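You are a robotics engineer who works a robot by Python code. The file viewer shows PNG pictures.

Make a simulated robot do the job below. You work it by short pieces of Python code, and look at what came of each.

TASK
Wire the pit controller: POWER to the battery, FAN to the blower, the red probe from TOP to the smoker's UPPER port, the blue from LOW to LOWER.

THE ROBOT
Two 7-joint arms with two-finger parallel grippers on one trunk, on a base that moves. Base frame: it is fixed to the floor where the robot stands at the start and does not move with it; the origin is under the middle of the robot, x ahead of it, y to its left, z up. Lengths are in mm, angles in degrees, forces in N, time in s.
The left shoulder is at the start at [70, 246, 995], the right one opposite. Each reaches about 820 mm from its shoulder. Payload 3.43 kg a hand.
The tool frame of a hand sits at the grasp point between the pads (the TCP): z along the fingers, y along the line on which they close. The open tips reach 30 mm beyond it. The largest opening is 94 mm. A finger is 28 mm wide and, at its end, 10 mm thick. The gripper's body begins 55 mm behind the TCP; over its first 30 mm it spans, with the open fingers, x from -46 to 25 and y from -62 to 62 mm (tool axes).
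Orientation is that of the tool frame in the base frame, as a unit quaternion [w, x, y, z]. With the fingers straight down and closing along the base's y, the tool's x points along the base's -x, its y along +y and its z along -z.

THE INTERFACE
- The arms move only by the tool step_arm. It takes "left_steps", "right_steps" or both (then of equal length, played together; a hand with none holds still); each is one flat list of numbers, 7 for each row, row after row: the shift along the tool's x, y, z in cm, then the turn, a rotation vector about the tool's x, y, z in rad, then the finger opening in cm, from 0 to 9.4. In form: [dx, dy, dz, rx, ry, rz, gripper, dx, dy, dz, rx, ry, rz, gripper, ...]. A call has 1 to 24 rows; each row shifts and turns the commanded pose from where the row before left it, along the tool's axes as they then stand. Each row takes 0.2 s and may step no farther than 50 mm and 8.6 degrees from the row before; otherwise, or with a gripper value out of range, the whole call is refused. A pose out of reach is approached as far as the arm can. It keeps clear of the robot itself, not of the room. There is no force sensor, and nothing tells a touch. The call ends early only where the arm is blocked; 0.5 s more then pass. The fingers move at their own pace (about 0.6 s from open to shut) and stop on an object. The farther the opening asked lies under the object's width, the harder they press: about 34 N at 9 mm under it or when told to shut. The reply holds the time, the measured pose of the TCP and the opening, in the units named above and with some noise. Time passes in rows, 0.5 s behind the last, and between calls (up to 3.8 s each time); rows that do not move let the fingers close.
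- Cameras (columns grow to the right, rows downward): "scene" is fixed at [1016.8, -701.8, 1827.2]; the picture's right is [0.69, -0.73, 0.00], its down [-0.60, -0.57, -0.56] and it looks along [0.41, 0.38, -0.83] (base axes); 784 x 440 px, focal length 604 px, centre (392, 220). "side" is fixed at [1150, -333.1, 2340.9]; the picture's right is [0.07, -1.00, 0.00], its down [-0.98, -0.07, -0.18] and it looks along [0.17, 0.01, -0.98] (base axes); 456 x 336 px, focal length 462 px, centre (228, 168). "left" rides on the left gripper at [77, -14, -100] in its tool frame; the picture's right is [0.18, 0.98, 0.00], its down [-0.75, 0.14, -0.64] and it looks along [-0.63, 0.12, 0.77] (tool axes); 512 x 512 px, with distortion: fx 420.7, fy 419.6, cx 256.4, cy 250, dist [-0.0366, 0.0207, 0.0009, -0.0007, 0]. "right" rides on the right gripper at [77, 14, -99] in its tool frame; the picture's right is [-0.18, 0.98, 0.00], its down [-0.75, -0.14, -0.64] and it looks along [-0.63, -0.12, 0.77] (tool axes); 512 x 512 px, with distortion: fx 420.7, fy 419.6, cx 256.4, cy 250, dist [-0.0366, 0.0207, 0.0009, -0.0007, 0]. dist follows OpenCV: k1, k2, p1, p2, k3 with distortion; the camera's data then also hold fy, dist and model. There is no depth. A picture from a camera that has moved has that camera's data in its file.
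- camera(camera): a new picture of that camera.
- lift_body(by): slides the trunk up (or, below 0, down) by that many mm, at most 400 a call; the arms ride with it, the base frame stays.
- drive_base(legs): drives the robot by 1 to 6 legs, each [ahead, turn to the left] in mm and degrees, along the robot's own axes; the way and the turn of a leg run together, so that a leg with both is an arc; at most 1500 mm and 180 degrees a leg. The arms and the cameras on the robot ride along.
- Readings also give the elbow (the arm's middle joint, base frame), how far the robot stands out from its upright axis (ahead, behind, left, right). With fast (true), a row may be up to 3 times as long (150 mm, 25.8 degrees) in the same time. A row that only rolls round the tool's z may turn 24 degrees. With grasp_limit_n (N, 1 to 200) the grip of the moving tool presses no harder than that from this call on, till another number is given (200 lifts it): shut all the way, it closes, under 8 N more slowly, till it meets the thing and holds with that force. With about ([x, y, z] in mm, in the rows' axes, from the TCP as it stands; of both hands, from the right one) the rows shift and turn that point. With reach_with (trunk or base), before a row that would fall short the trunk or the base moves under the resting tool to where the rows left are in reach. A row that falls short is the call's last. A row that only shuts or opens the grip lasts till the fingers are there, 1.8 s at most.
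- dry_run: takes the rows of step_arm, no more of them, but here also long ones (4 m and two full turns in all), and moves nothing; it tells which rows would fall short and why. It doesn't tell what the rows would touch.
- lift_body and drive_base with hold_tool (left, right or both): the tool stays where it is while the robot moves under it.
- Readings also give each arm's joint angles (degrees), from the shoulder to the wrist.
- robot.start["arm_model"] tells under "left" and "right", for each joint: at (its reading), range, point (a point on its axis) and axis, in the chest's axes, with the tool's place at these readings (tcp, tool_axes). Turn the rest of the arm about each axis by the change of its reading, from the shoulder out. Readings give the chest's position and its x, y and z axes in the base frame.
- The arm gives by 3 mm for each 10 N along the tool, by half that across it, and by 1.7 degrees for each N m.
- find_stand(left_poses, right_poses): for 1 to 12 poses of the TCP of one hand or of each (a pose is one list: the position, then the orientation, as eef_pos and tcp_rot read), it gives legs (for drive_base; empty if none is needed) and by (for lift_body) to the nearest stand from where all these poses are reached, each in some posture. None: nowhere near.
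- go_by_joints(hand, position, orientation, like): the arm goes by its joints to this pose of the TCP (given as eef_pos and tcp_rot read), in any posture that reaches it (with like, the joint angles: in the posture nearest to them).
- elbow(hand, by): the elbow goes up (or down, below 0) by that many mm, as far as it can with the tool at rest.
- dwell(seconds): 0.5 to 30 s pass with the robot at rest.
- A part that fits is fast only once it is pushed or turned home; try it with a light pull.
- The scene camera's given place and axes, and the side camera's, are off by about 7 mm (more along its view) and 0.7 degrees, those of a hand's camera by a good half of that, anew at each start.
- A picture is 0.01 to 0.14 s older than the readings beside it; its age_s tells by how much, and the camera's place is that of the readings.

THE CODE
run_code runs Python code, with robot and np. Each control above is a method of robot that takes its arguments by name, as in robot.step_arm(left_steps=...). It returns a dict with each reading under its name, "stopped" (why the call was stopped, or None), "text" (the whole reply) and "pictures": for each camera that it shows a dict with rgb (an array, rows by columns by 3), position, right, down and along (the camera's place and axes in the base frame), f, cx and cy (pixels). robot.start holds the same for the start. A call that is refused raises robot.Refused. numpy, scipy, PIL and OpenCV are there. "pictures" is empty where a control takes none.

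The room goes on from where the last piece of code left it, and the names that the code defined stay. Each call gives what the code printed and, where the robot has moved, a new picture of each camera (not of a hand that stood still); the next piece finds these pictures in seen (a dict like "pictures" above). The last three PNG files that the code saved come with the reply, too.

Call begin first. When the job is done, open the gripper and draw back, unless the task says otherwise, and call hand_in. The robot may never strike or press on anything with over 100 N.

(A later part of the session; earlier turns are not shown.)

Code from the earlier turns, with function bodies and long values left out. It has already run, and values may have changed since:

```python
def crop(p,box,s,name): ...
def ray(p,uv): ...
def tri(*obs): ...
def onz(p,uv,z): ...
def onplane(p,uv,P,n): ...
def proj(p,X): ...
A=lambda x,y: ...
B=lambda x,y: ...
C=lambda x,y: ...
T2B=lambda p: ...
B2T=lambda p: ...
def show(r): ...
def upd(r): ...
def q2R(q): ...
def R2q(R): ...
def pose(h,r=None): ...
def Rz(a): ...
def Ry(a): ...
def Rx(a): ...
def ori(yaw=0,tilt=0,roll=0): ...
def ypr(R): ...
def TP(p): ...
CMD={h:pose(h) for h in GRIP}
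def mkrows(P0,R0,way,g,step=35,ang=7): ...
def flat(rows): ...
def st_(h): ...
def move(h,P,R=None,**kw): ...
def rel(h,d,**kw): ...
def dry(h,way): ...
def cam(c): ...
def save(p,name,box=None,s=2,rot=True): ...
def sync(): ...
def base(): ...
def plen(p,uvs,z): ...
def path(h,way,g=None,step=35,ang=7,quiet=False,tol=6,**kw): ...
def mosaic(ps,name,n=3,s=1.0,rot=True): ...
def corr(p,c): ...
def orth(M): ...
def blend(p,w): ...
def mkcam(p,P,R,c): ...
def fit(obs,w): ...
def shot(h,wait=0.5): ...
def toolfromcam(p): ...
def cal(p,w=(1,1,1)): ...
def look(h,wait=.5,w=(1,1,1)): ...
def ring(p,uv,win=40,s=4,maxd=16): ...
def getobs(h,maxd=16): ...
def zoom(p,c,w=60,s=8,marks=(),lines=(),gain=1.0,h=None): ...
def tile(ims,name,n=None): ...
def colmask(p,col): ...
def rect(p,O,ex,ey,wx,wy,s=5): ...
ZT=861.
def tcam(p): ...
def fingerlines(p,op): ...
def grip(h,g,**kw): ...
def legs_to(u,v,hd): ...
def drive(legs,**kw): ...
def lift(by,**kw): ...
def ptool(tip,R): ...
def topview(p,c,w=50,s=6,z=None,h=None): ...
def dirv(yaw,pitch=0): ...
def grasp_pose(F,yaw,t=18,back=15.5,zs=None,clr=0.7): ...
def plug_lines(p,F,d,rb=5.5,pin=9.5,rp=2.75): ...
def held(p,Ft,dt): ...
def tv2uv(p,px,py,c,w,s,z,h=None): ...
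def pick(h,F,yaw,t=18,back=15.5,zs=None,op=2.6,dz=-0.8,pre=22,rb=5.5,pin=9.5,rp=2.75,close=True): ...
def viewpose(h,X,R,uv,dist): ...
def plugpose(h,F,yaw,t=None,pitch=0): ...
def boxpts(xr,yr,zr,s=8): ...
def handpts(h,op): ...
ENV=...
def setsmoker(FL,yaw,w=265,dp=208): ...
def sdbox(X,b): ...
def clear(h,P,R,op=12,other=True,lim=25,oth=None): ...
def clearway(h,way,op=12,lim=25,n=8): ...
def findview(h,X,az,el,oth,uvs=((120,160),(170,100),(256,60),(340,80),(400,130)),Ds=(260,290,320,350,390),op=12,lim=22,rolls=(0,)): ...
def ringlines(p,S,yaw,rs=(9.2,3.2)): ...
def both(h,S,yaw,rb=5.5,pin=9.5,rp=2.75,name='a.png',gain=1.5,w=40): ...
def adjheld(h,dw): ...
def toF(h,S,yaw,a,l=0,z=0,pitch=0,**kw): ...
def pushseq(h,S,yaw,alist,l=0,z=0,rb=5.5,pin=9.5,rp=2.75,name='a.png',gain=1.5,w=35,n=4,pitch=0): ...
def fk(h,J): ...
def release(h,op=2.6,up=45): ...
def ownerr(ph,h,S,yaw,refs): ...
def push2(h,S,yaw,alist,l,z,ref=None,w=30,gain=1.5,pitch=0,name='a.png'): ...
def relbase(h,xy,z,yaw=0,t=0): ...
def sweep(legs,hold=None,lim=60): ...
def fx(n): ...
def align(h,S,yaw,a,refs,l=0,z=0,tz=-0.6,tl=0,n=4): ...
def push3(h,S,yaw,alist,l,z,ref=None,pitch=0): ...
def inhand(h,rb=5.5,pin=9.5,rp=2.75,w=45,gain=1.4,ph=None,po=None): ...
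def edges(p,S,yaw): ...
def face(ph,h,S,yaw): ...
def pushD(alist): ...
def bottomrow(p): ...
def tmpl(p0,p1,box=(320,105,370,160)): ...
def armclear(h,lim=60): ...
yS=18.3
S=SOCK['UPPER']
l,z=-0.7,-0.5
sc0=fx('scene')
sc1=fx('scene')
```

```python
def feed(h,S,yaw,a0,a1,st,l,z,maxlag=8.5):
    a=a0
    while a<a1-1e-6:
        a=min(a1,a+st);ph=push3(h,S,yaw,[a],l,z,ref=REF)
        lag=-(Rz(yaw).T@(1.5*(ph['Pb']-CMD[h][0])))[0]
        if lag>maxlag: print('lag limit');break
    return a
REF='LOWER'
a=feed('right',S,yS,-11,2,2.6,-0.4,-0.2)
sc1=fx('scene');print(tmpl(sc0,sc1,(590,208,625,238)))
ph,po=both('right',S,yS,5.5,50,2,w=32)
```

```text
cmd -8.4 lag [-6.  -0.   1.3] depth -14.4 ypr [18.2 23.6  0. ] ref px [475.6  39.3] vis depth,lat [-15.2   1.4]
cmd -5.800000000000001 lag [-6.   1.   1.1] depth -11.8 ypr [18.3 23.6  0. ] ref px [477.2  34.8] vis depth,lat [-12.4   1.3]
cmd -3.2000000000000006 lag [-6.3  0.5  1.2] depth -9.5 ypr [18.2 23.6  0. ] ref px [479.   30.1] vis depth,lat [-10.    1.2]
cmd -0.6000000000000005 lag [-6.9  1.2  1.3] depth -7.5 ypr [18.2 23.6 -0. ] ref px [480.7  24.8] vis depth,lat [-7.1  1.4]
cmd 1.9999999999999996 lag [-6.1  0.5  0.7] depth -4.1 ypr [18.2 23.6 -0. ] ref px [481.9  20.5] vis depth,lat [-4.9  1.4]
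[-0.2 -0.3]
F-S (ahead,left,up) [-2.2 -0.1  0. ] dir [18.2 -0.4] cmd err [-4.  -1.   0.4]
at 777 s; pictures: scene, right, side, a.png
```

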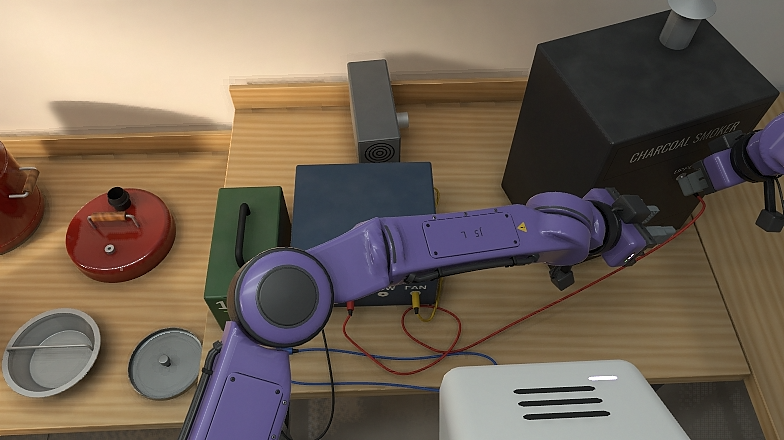

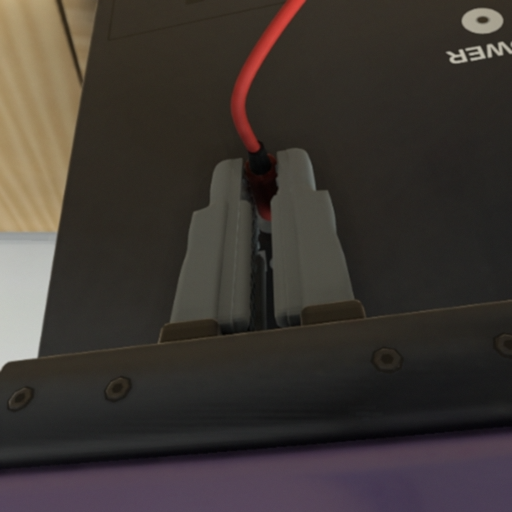

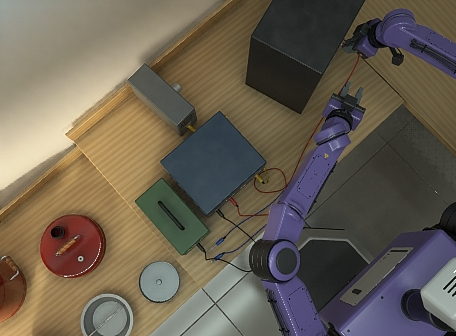

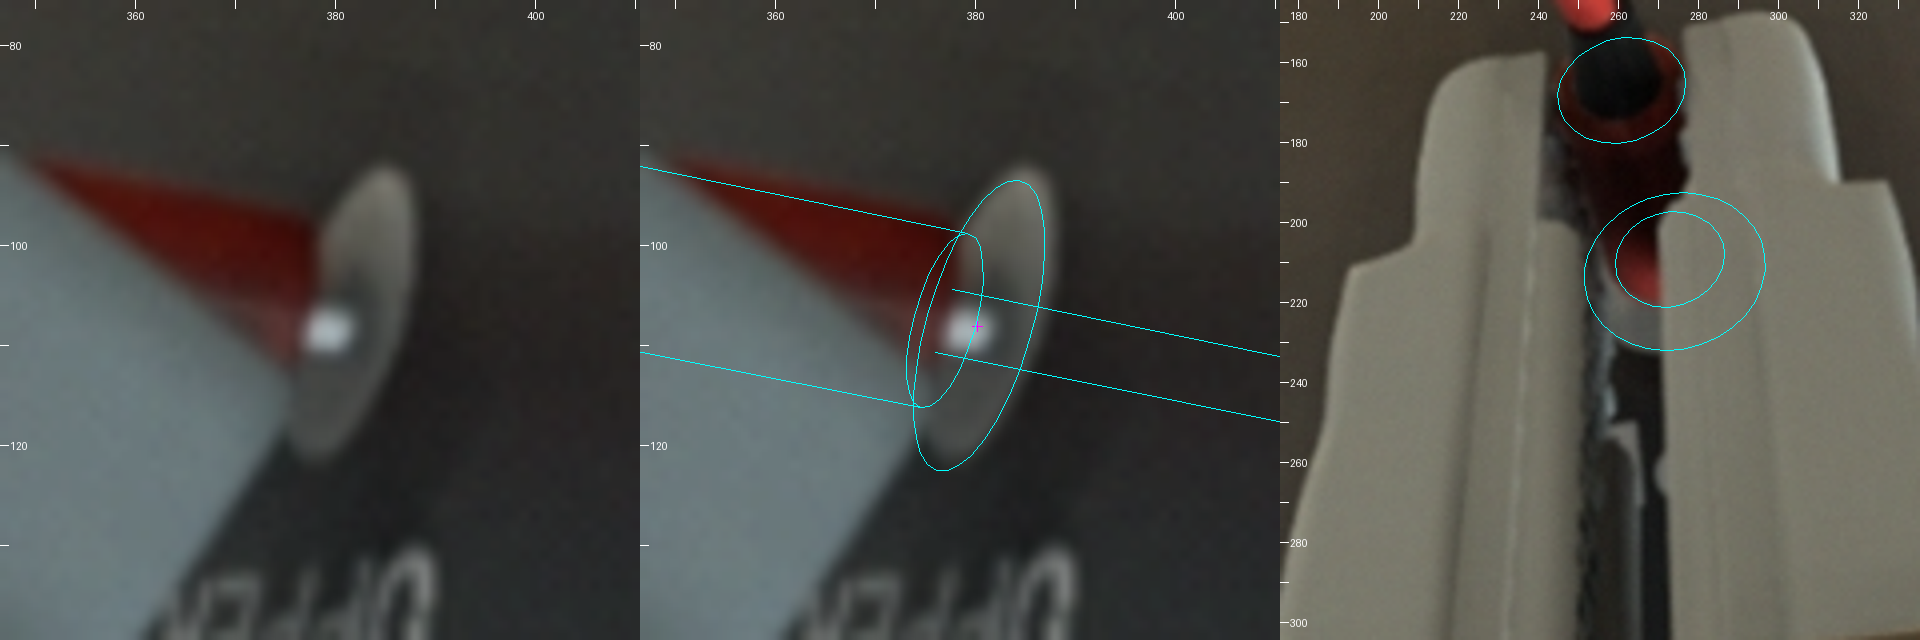

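```python
prev=ph
for a in (4,5.5,7,8.3):
    ph=push3('right',S,yS,[a],-0.4,-0.2,ref='LOWER');print('   text shift px',tmpl(prev,ph,(450,35,500,66)));prev=ph
sc1=fx('scene');print(tmpl(sc0,sc1,(590,208,625,238)))
ph,po=both('right',S,yS,5.5,50,2,w=32)
```

```text
cmd 4 lag [-5.7  0.9  1.4] depth -1.7 ypr [18.2 23.7 -0. ] ref px [483.7  15.7] vis depth,lat [-2.6  1.2]
   text shift px [ 1.7 -4.5]
cmd 5.5 lag [-5.7  0.3  0.5] depth -0.2 ypr [18.3 23.6 -0. ] ref px [484.   14.2] vis depth,lat [-1.5  1.4]
   text shift px [ 0.3 -1.5]
cmd 7 lag [-7.   1.   0.6] depth -0.0 ypr [18.3 23.6  0. ] ref px [484.5  12.3] vis depth,lat [-0.6  1.3]
   text shift px [ 0.6 -2. ]
cmd 8.3 lag [-8.2  0.9  1. ] depth 0.1 ypr [18.3 23.5  0. ] ref px [484.6  12. ] vis depth,lat [-0.4  1.3]
   text shift px [ 0.2 -0.4]
[-0.1 -0.1]
F-S (ahead,left,up) [2.6 0.2 0.2] dir [18.3 -0.5] cmd err [-5.4 -1.1  0.7]
at 782 s; pictures: scene, right, side, a.png
```

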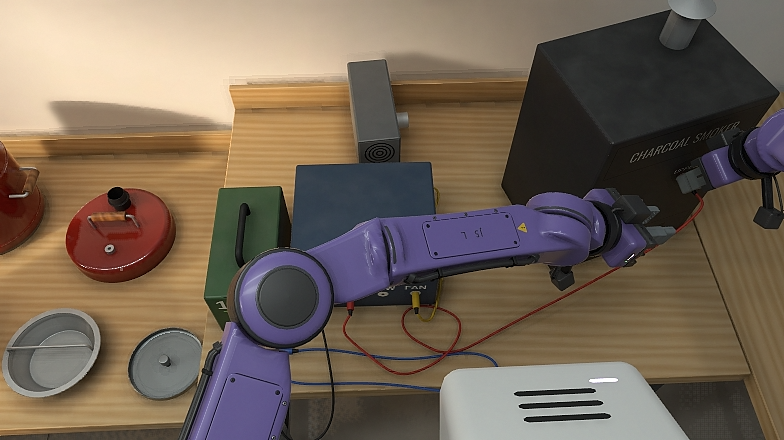

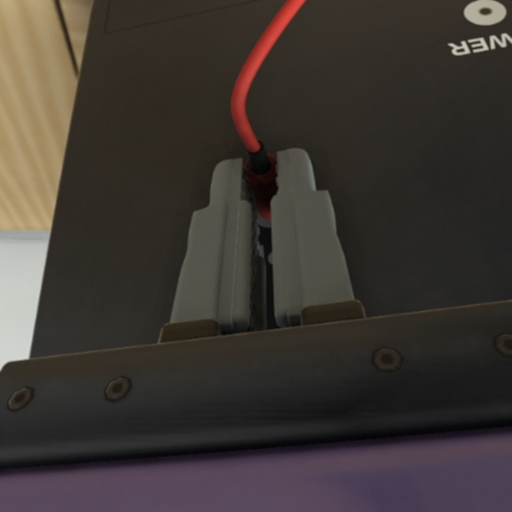

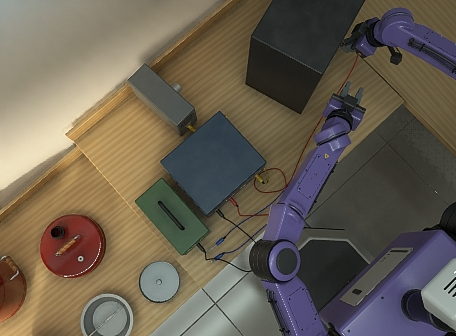

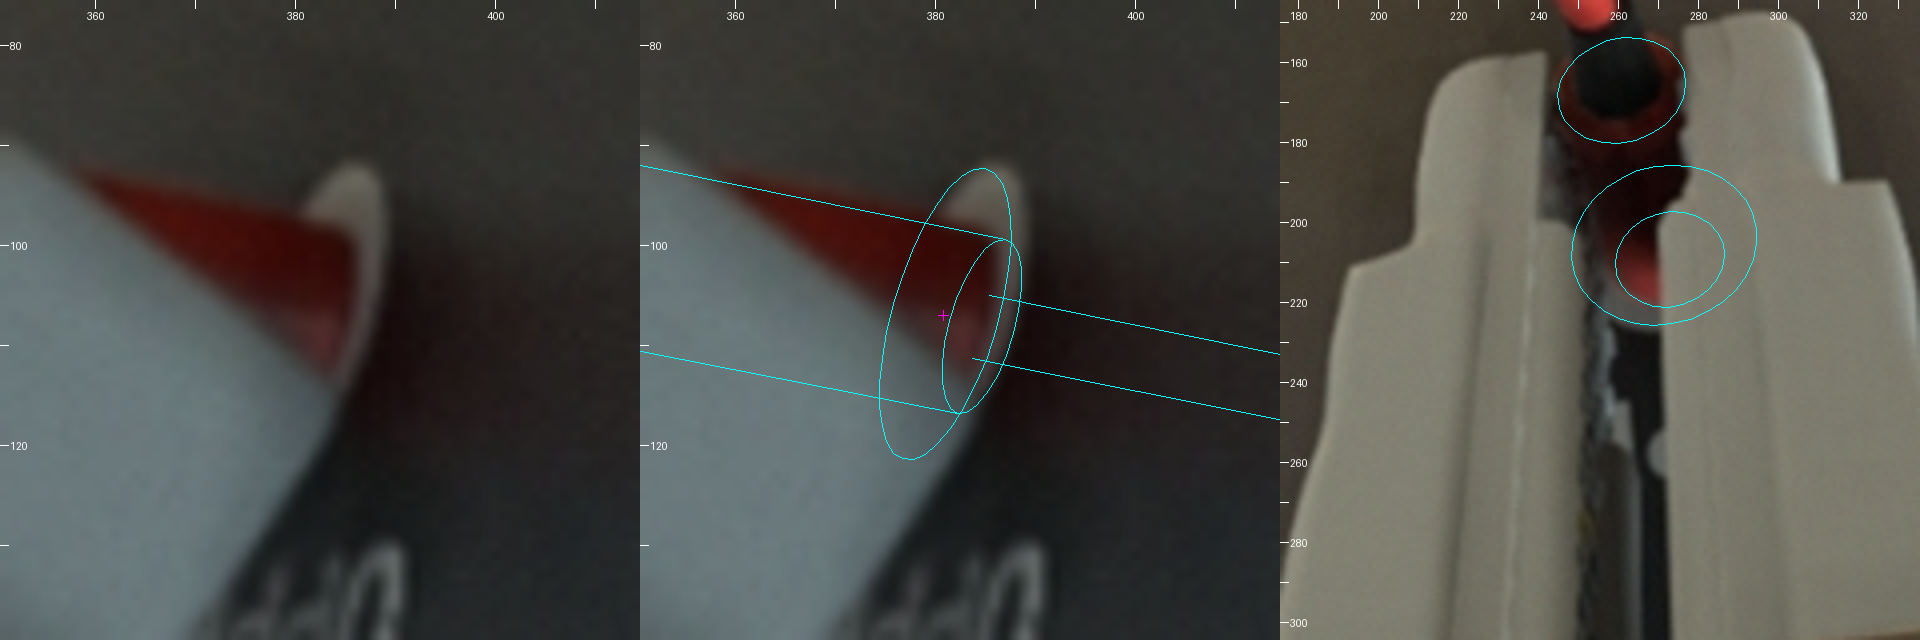

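```python
prev=ph
for a in (9.4,4,0.3,-2.3,0.3):
    ph=push3('right',S,yS,[a],-0.6,-0.2,ref='LOWER');print('   text shift px',tmpl(prev,ph,(450,35,500,66)))
sc1=fx('scene');print(tmpl(sc0,sc1,(590,208,625,238)))
ph,po=both('right',S,yS,5.5,50,2,w=32)
```

```text
cmd 9.4 lag [-9.3  1.1  1.1] depth 0.1 ypr [18.2 23.5  0. ] ref px [484.7  12.1] vis depth,lat [-0.4  1.3]
   text shift px [0.2 0.2]
cmd 4 lag [-3.9  1.2  0.9] depth 0.1 ypr [18.2 23.6 -0. ] ref px [485.1  11.7] vis depth,lat [-0.4  1.2]
   text shift px [ 0.4 -0.3]
cmd 0.3 lag [-0.2  1.   1.2] depth 0.1 ypr [18.2 23.9 -0. ] 
   text shift px [ 0.8 -1. ]
cmd -2.3 lag [3.4 0.9 0.2] depth 1.1 ypr [18.2 24.2 -0. ] 
   text shift px [ 1.3 -1.7]
cmd 0.3 lag [0.4 1.  0.6] depth 0.7 ypr [18.2 24.  -0. ] 
   text shift px [ 0.7 -1.3]
[-2. -2.]
F-S (ahead,left,up) [0.5 0.  0.2] dir [18.2 -0. ] cmd err [0.  0.7 0.5]
at 789 s; pictures: scene, side, a.png
```

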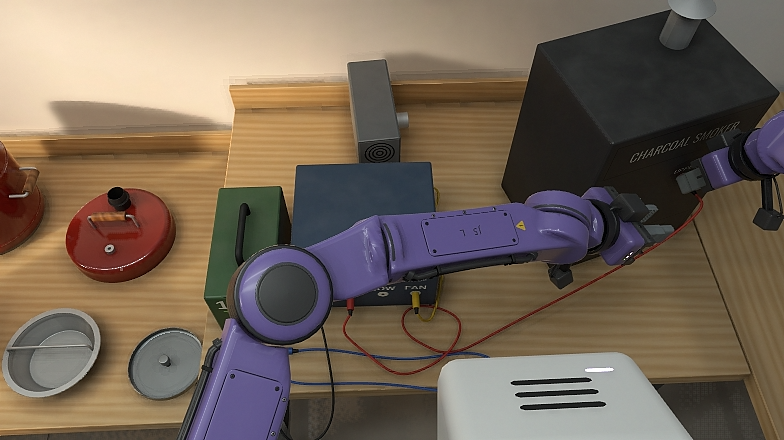

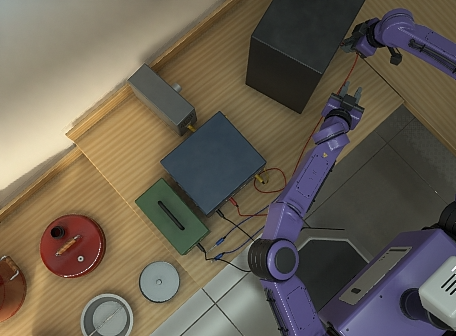

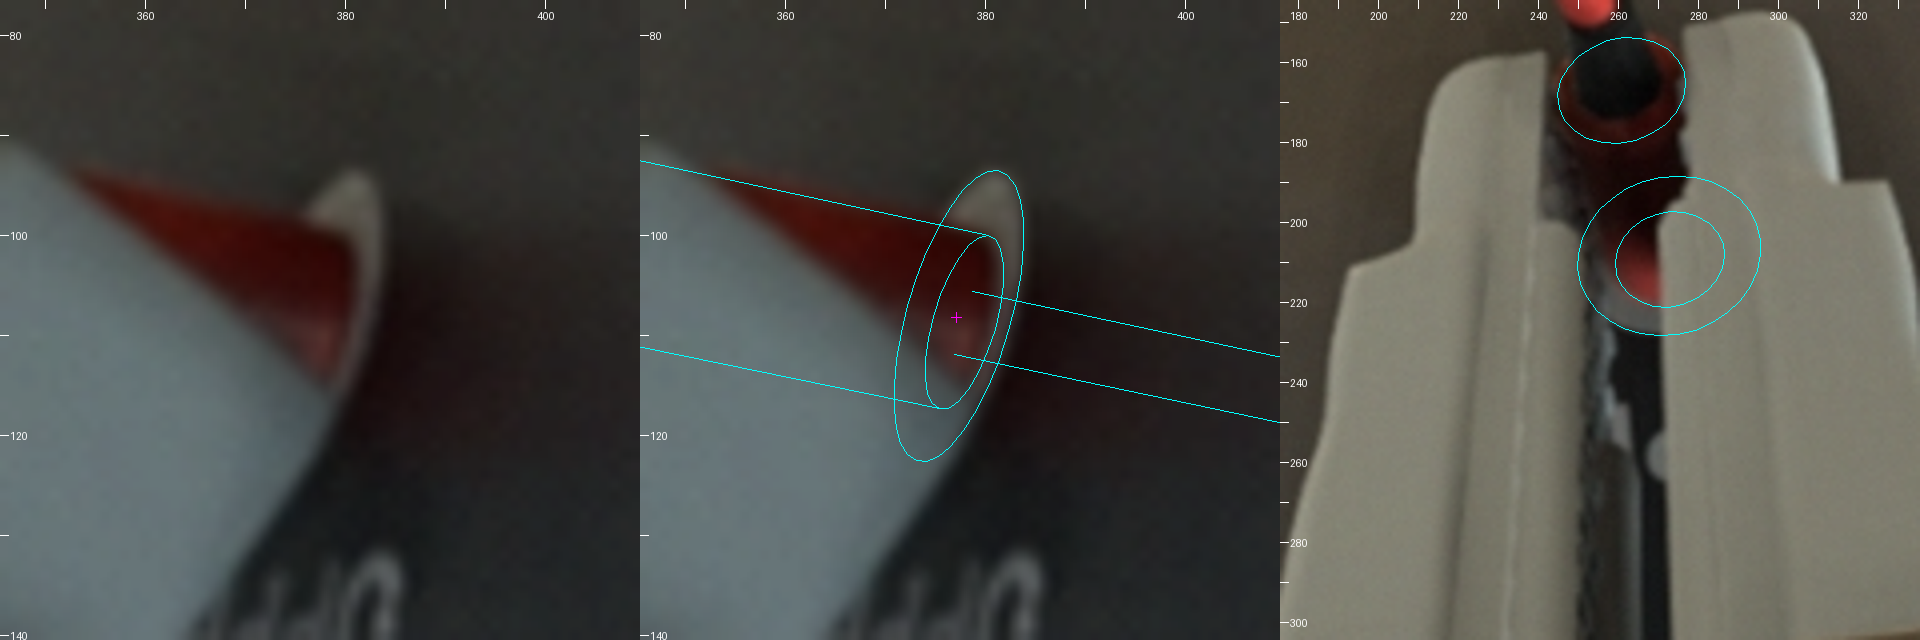

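```python
release('right',2.6,45)
rel('right',-dirv(yS)*40+[0,0,10],step=15,quiet=True)
pr=look('right');pl=look('left')
tile([zoom(pl,proj(pl,S-dirv(yS)*15),45,9,gain=1.6),zoom(pr,proj(pr,S-dirv(yS)*15),90,4.5,gain=1.6)],'a.png')
ENV['plugUPPER']=(S-dirv(yS)*22,[22,6,6],yS)
```

```text
right opening 26.4 None
at 793 s; pictures: scene, right, side, a.png
```

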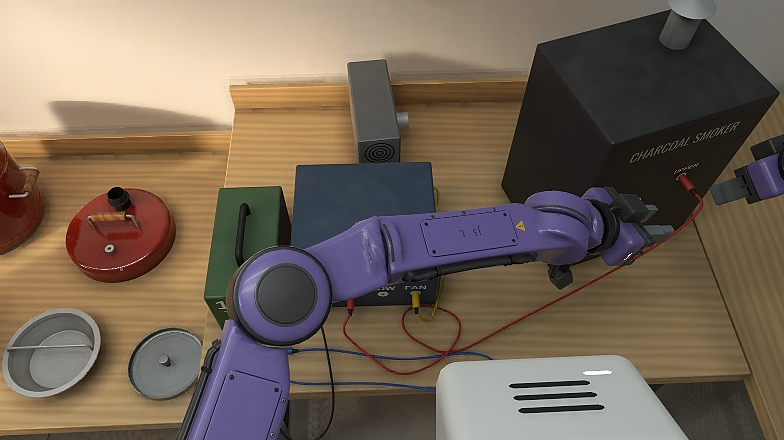

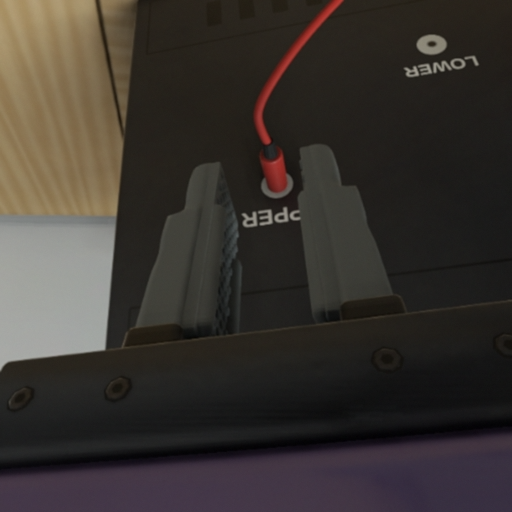

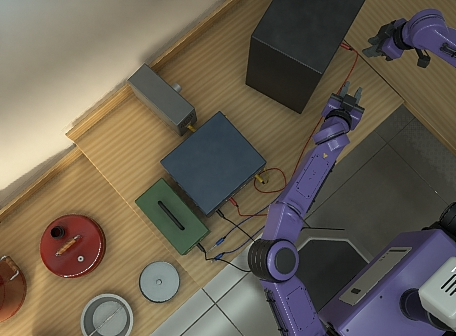

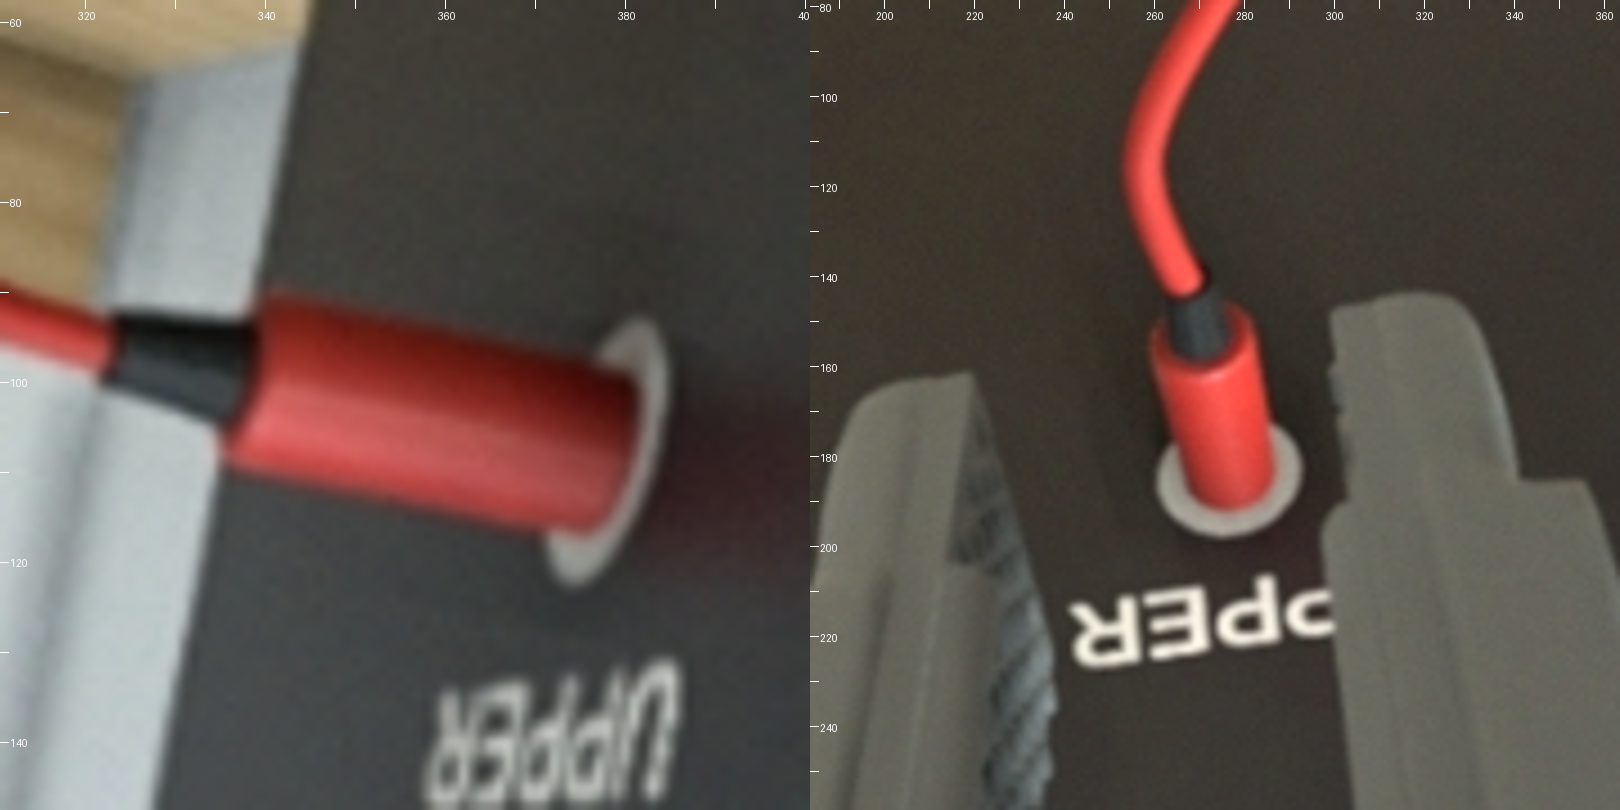

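```python
way=[(np.array([560,-1720,1170.]),ori(10,20))]
print(clearway('right',way,op=26,lim=30));path('right',way,step=30,quiet=True)
way=[(np.array([610,-1480,1150.]),ori(-55,45)),(np.array([590,-1330,1110.]),ori(0,0))]
print(clearway('left',way,op=26,lim=30));path('left',way,step=30,g=7.0);armclear('left')
pa=look('left')
way=[(np.array([590,-1090,1110.]),ori(0,-5))]
print(clearway('left',way,op=70,lim=30));path('left',way,step=30);armclear('left')
pb=look('left')
save(pa,'a.png',box=(0,0,512,360),s=2.2);save(pb,'b.png',box=(0,0,512,360),s=2.2)
```

```text
{}
{}
left P [  589.3 -1331.2  1110.5] ypr [-0.2  0.1  0.2] err [-0.7 -1.2  0.5] open 70.7 J [137.7, 0.3, 53.2, 89.5, -13.7, -79.1, 83.0] chest 1208.4 t 797.7 stopped None
left elbow [  420.2 -1062.7  1410.9] {}
{}
left P [  590.1 -1090.8  1110.9] ypr [-0.2 -4.9  0.1] err [ 0.1 -0.8  0.9] open 70.7 J [146.6, 37.1, 37.7, 109.7, -22.5, -87.3, 69.2] chest 1208.8 t 800.3 stopped None
left elbow [ 363.1 -883.5 1396.2] {}
at 801 s; pictures: scene, right, left, side, a.png, b.png
```

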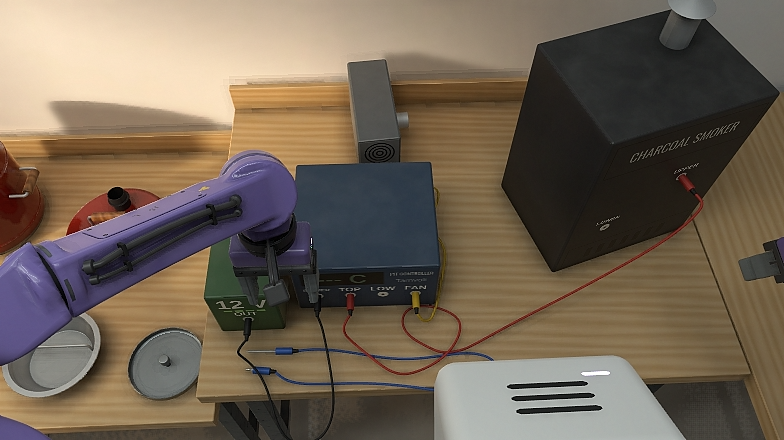

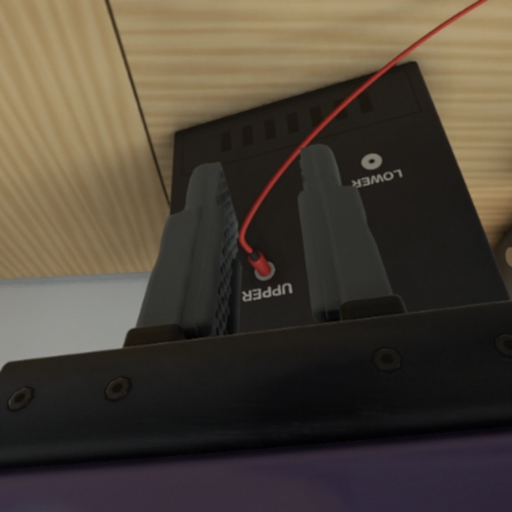

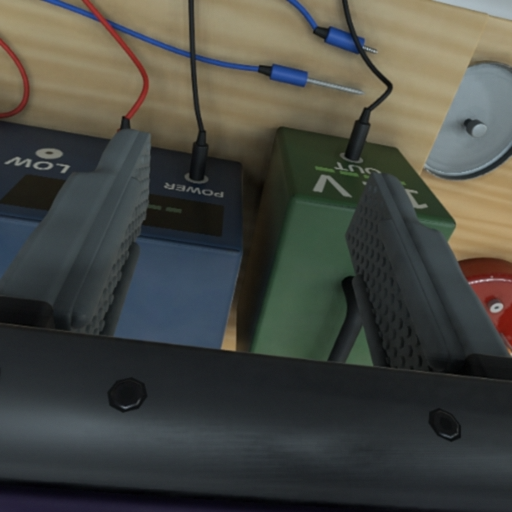

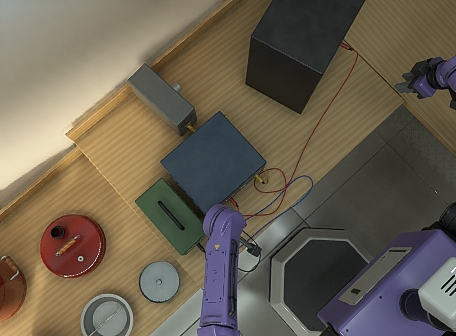

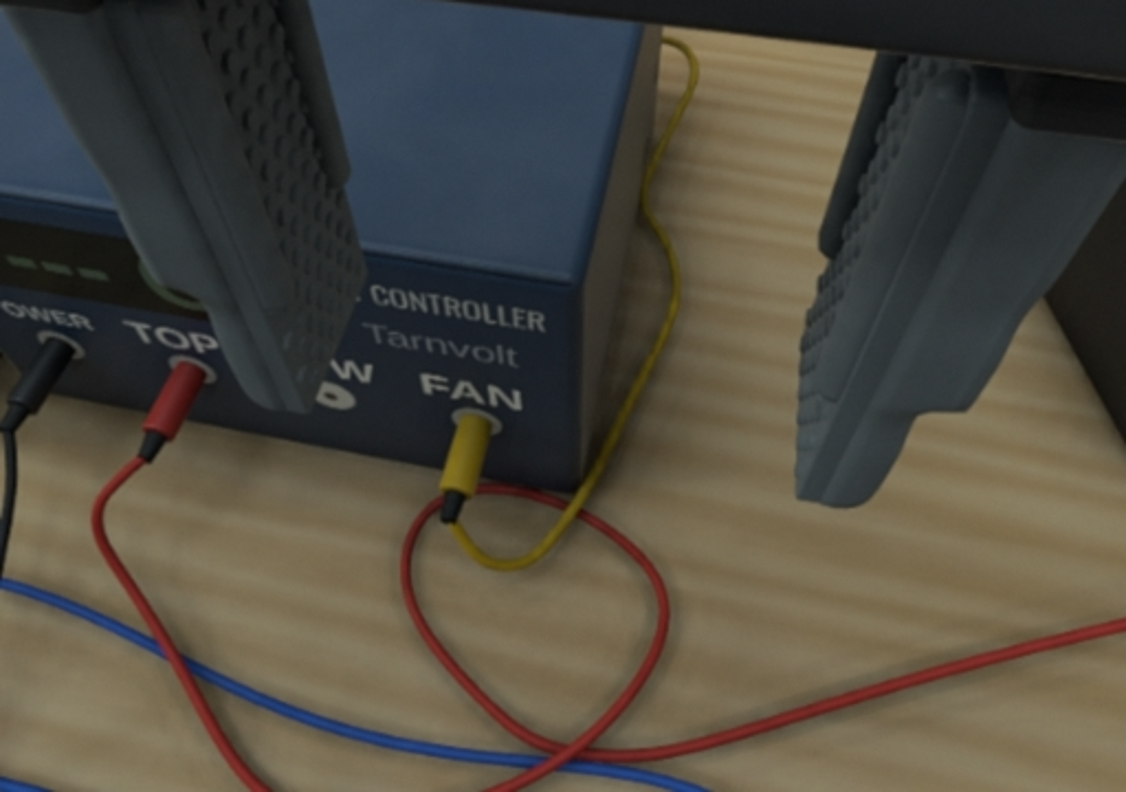

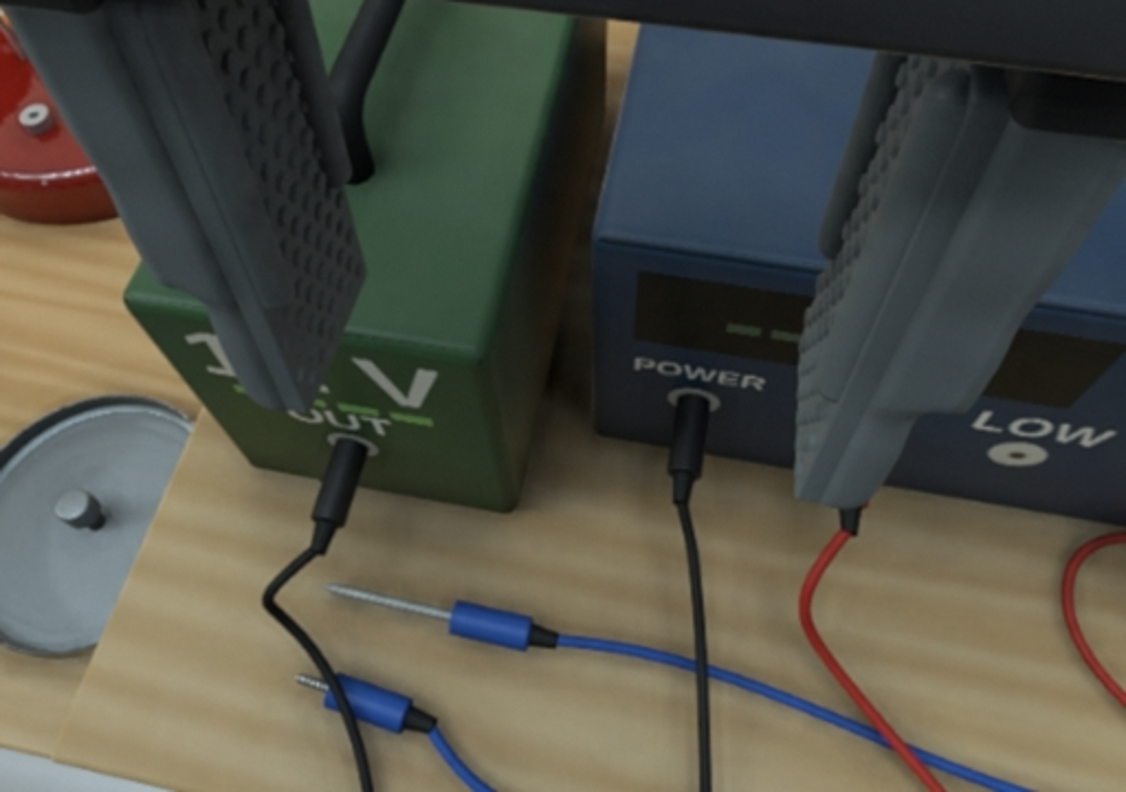

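```python
PT=[]
for P in([520,-1100,1120.],[520,-1270,1120.],[520,-1440,1120.]):
    R=ori(-10,-12);print(clearway('left',[(np.array(P),R)],op=70,lim=30))
    move('left',np.array(P),R,step=30,quiet=True);PT.append(look('left'))
st_('left')
ims=[topview(p,(570,v),130,3.6,z=863,h=110) for p,v in zip(PT,(-1090,-1270,-1440))]
tile(ims[:2],'a.png');tile(ims[2:],'b.png')
```

```text
{}
{}
{}
left P [  518.9 -1441.9  1118.8] ypr [-10.  -11.7  -0.1] err [-1.1 -1.9 -1.2] open 70.7 J [131.9, -16.6, 61.9, 71.2, 2.9, -95.6, 85.0] chest 1208.5 t 807.1 stopped None
at 807 s; pictures: scene, left, side, a.png, b.png
```

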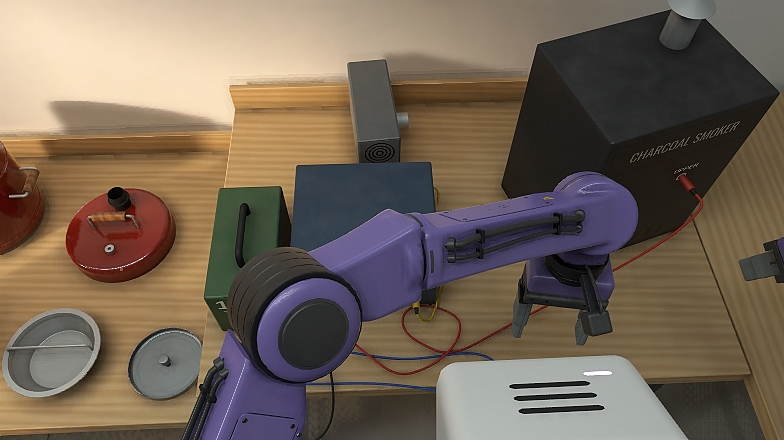

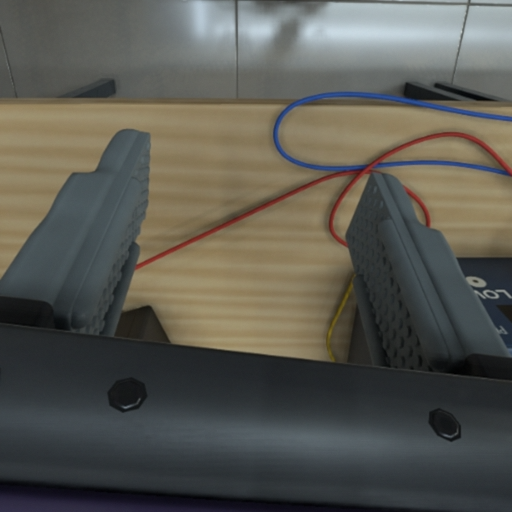

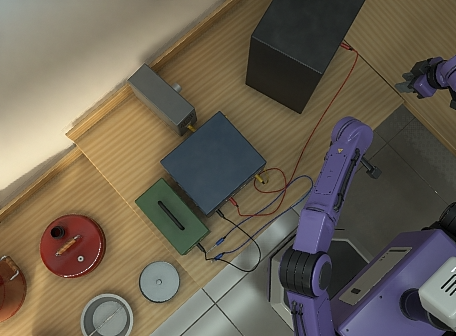

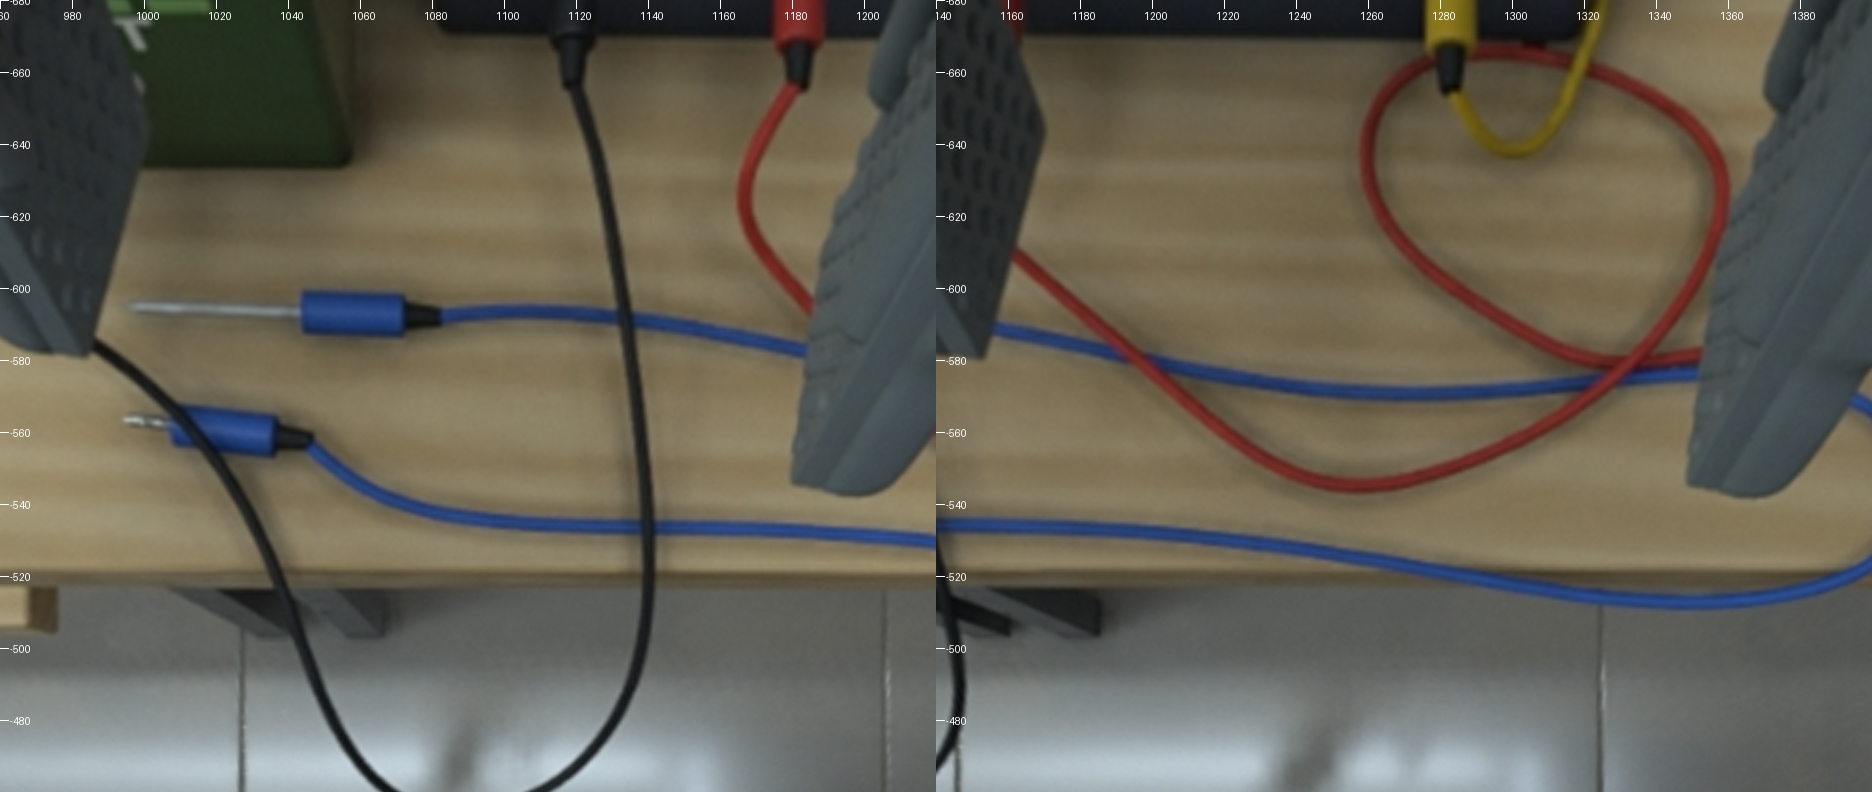

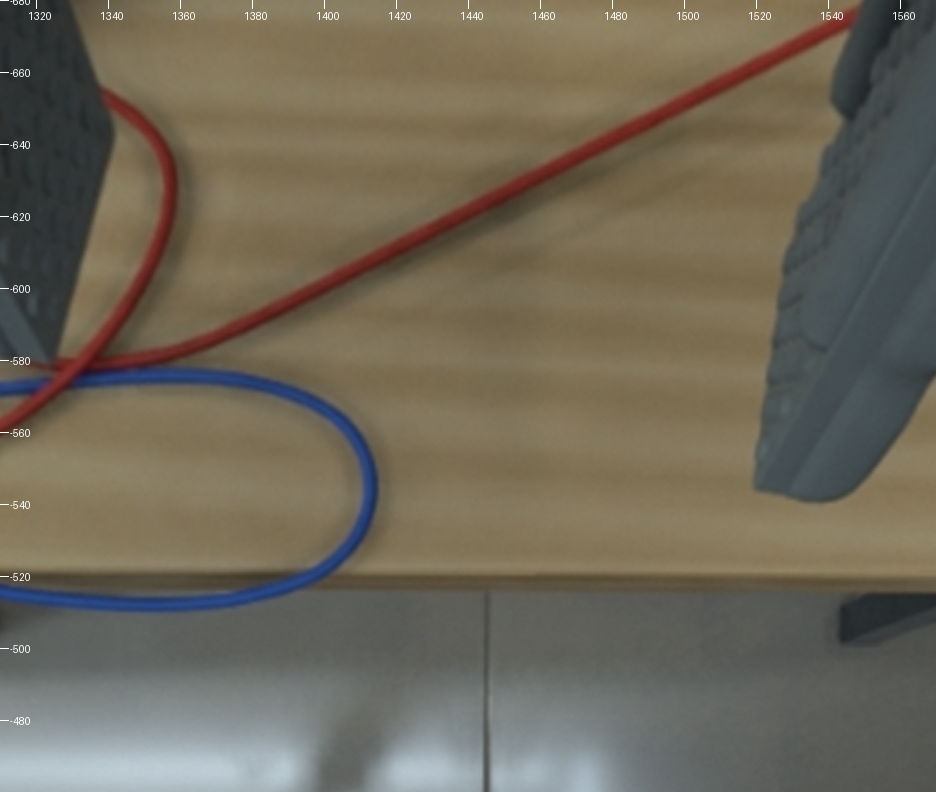

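```python
way=[(np.array([540,-1130,1130.]),ori(-20,15))]
print(clearway('left',way,op=70,lim=30));path('left',way,step=30,g=2.6,quiet=True);armclear('left')
Xc=np.array([568,-1398,863.]);Rc=ori(56,0);Pc=ptool([568,-1398,ZT+0.8],Rc)
way=[(np.array([565,-1520,1060.]),ori(45,10)),(Pc+[0,0,30],Rc)]
print(clearway('right',way,op=26,lim=30));dry('right',way+[(Pc,Rc),(np.array([595,-1810,900.]),ori(90,0))])
path('right',way,step=28,g=1.8);armclear('right')
p=look('right')
fin=lambda P,R,s,o:[P+R@np.array(x) for x in[(-14,s*o,30),(14,s*o,30),(14,s*(o+10),30),(-14,s*(o+10),30),(-14,s*o,30)]]
tile([zoom(p,(256,130),110,4,lines=[proj(p,fin(Pc,Rc,s,9)) for s in(1,-1)],marks=[proj(p,Xc)],gain=1.3)],'a.png')
```

```text
{}
left elbow [ 312.8 -841.2 1393.4] {}
{}
every row is in reach
right P [  566.8 -1395.3   922.2] ypr [56.   0.1 -0.3] err [-1.2  2.7  0.4] open 18.4 J [111.1, 31.2, 51.6, 113.5, -64.0, -68.9, 37.2] chest 1208.4 t 814.3 stopped None
right elbow [  459.1 -1664.8  1284.2] {}
at 815 s; pictures: scene, right, left, side, a.png
```

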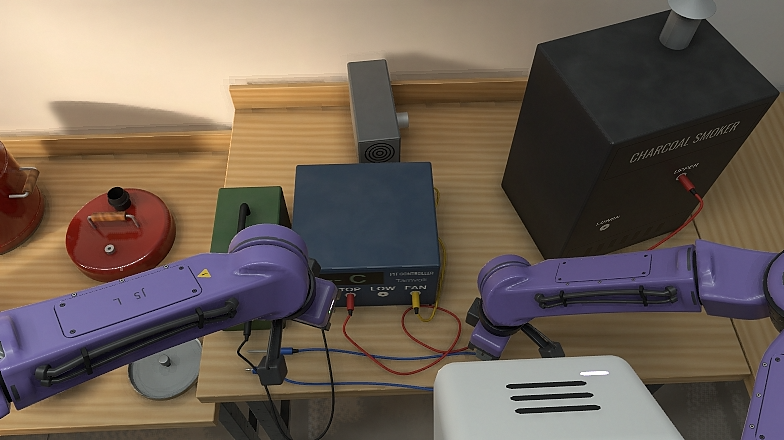

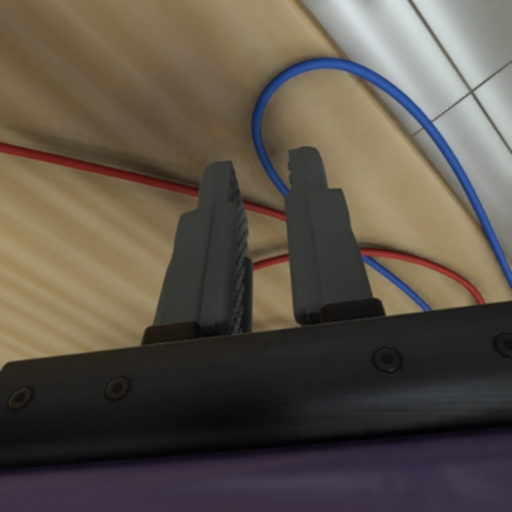

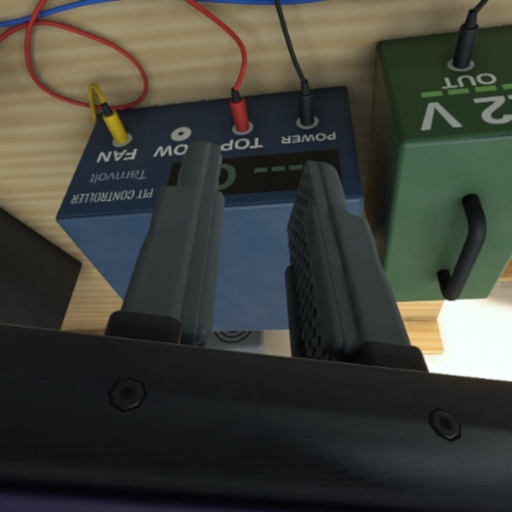

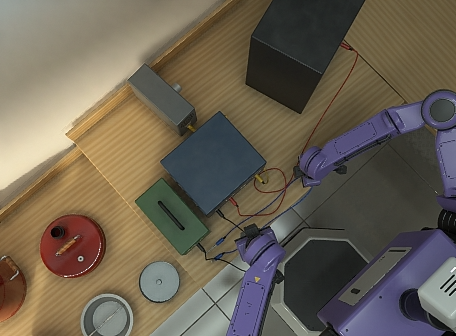

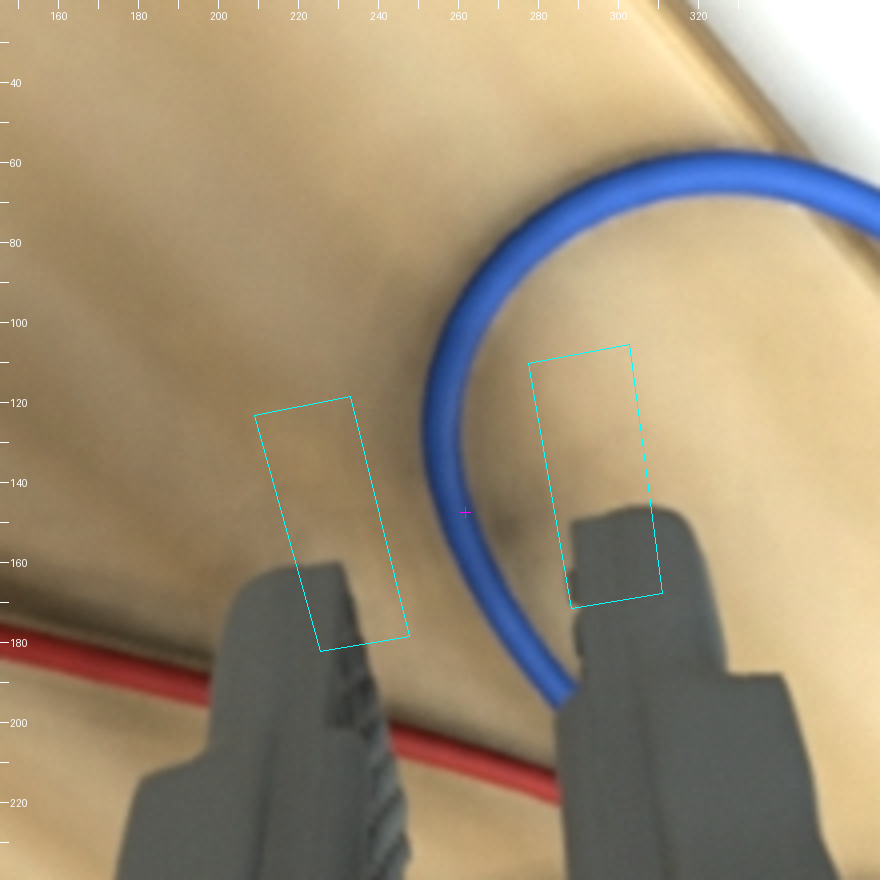

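```python
e=p['Pb']-CMD['right'][0];print(e)
move('right',Pc-0.8*e+[0,0,-0.5],Rc,step=8)
p0=look('right');print(p0['Pb']-Pc)
grip('right',0.0)
rel('right',[0,0,6],step=4,quiet=True)
move('right',np.array([582,-1520,903.]),ori(80,0),step=12)
p1=look('right');sc=fx('scene');sd=fx('side')
tile([topview(sd,(570,-1280),320,2.5,z=863,h=130)],'a.png')
```

```text
[-0.6  1.6  0.5]
right P [  568.4 -1399.5   891.7] ypr [56.   0.1 -0.2] err [-0.1 -0.2  0.8] open 18.4 J [107.7, 29.7, 49.6, 111.4, -68.3, -65.2, 36.8] chest 1208.5 t 816.1 stopped None
[-0.1 -0.8  0.2]
right opening 3.4 None
right P [  581.2 -1518.2   903.9] ypr [79.8  0.1 -0.1] err [-0.8  1.8  0.9] open 3.4 J [110.4, 52.3, 47.1, 114.9, -69.6, -71.6, -2.3] chest 1208.4 t 820.8 stopped None
at 821 s; pictures: scene, right, side, a.png
```

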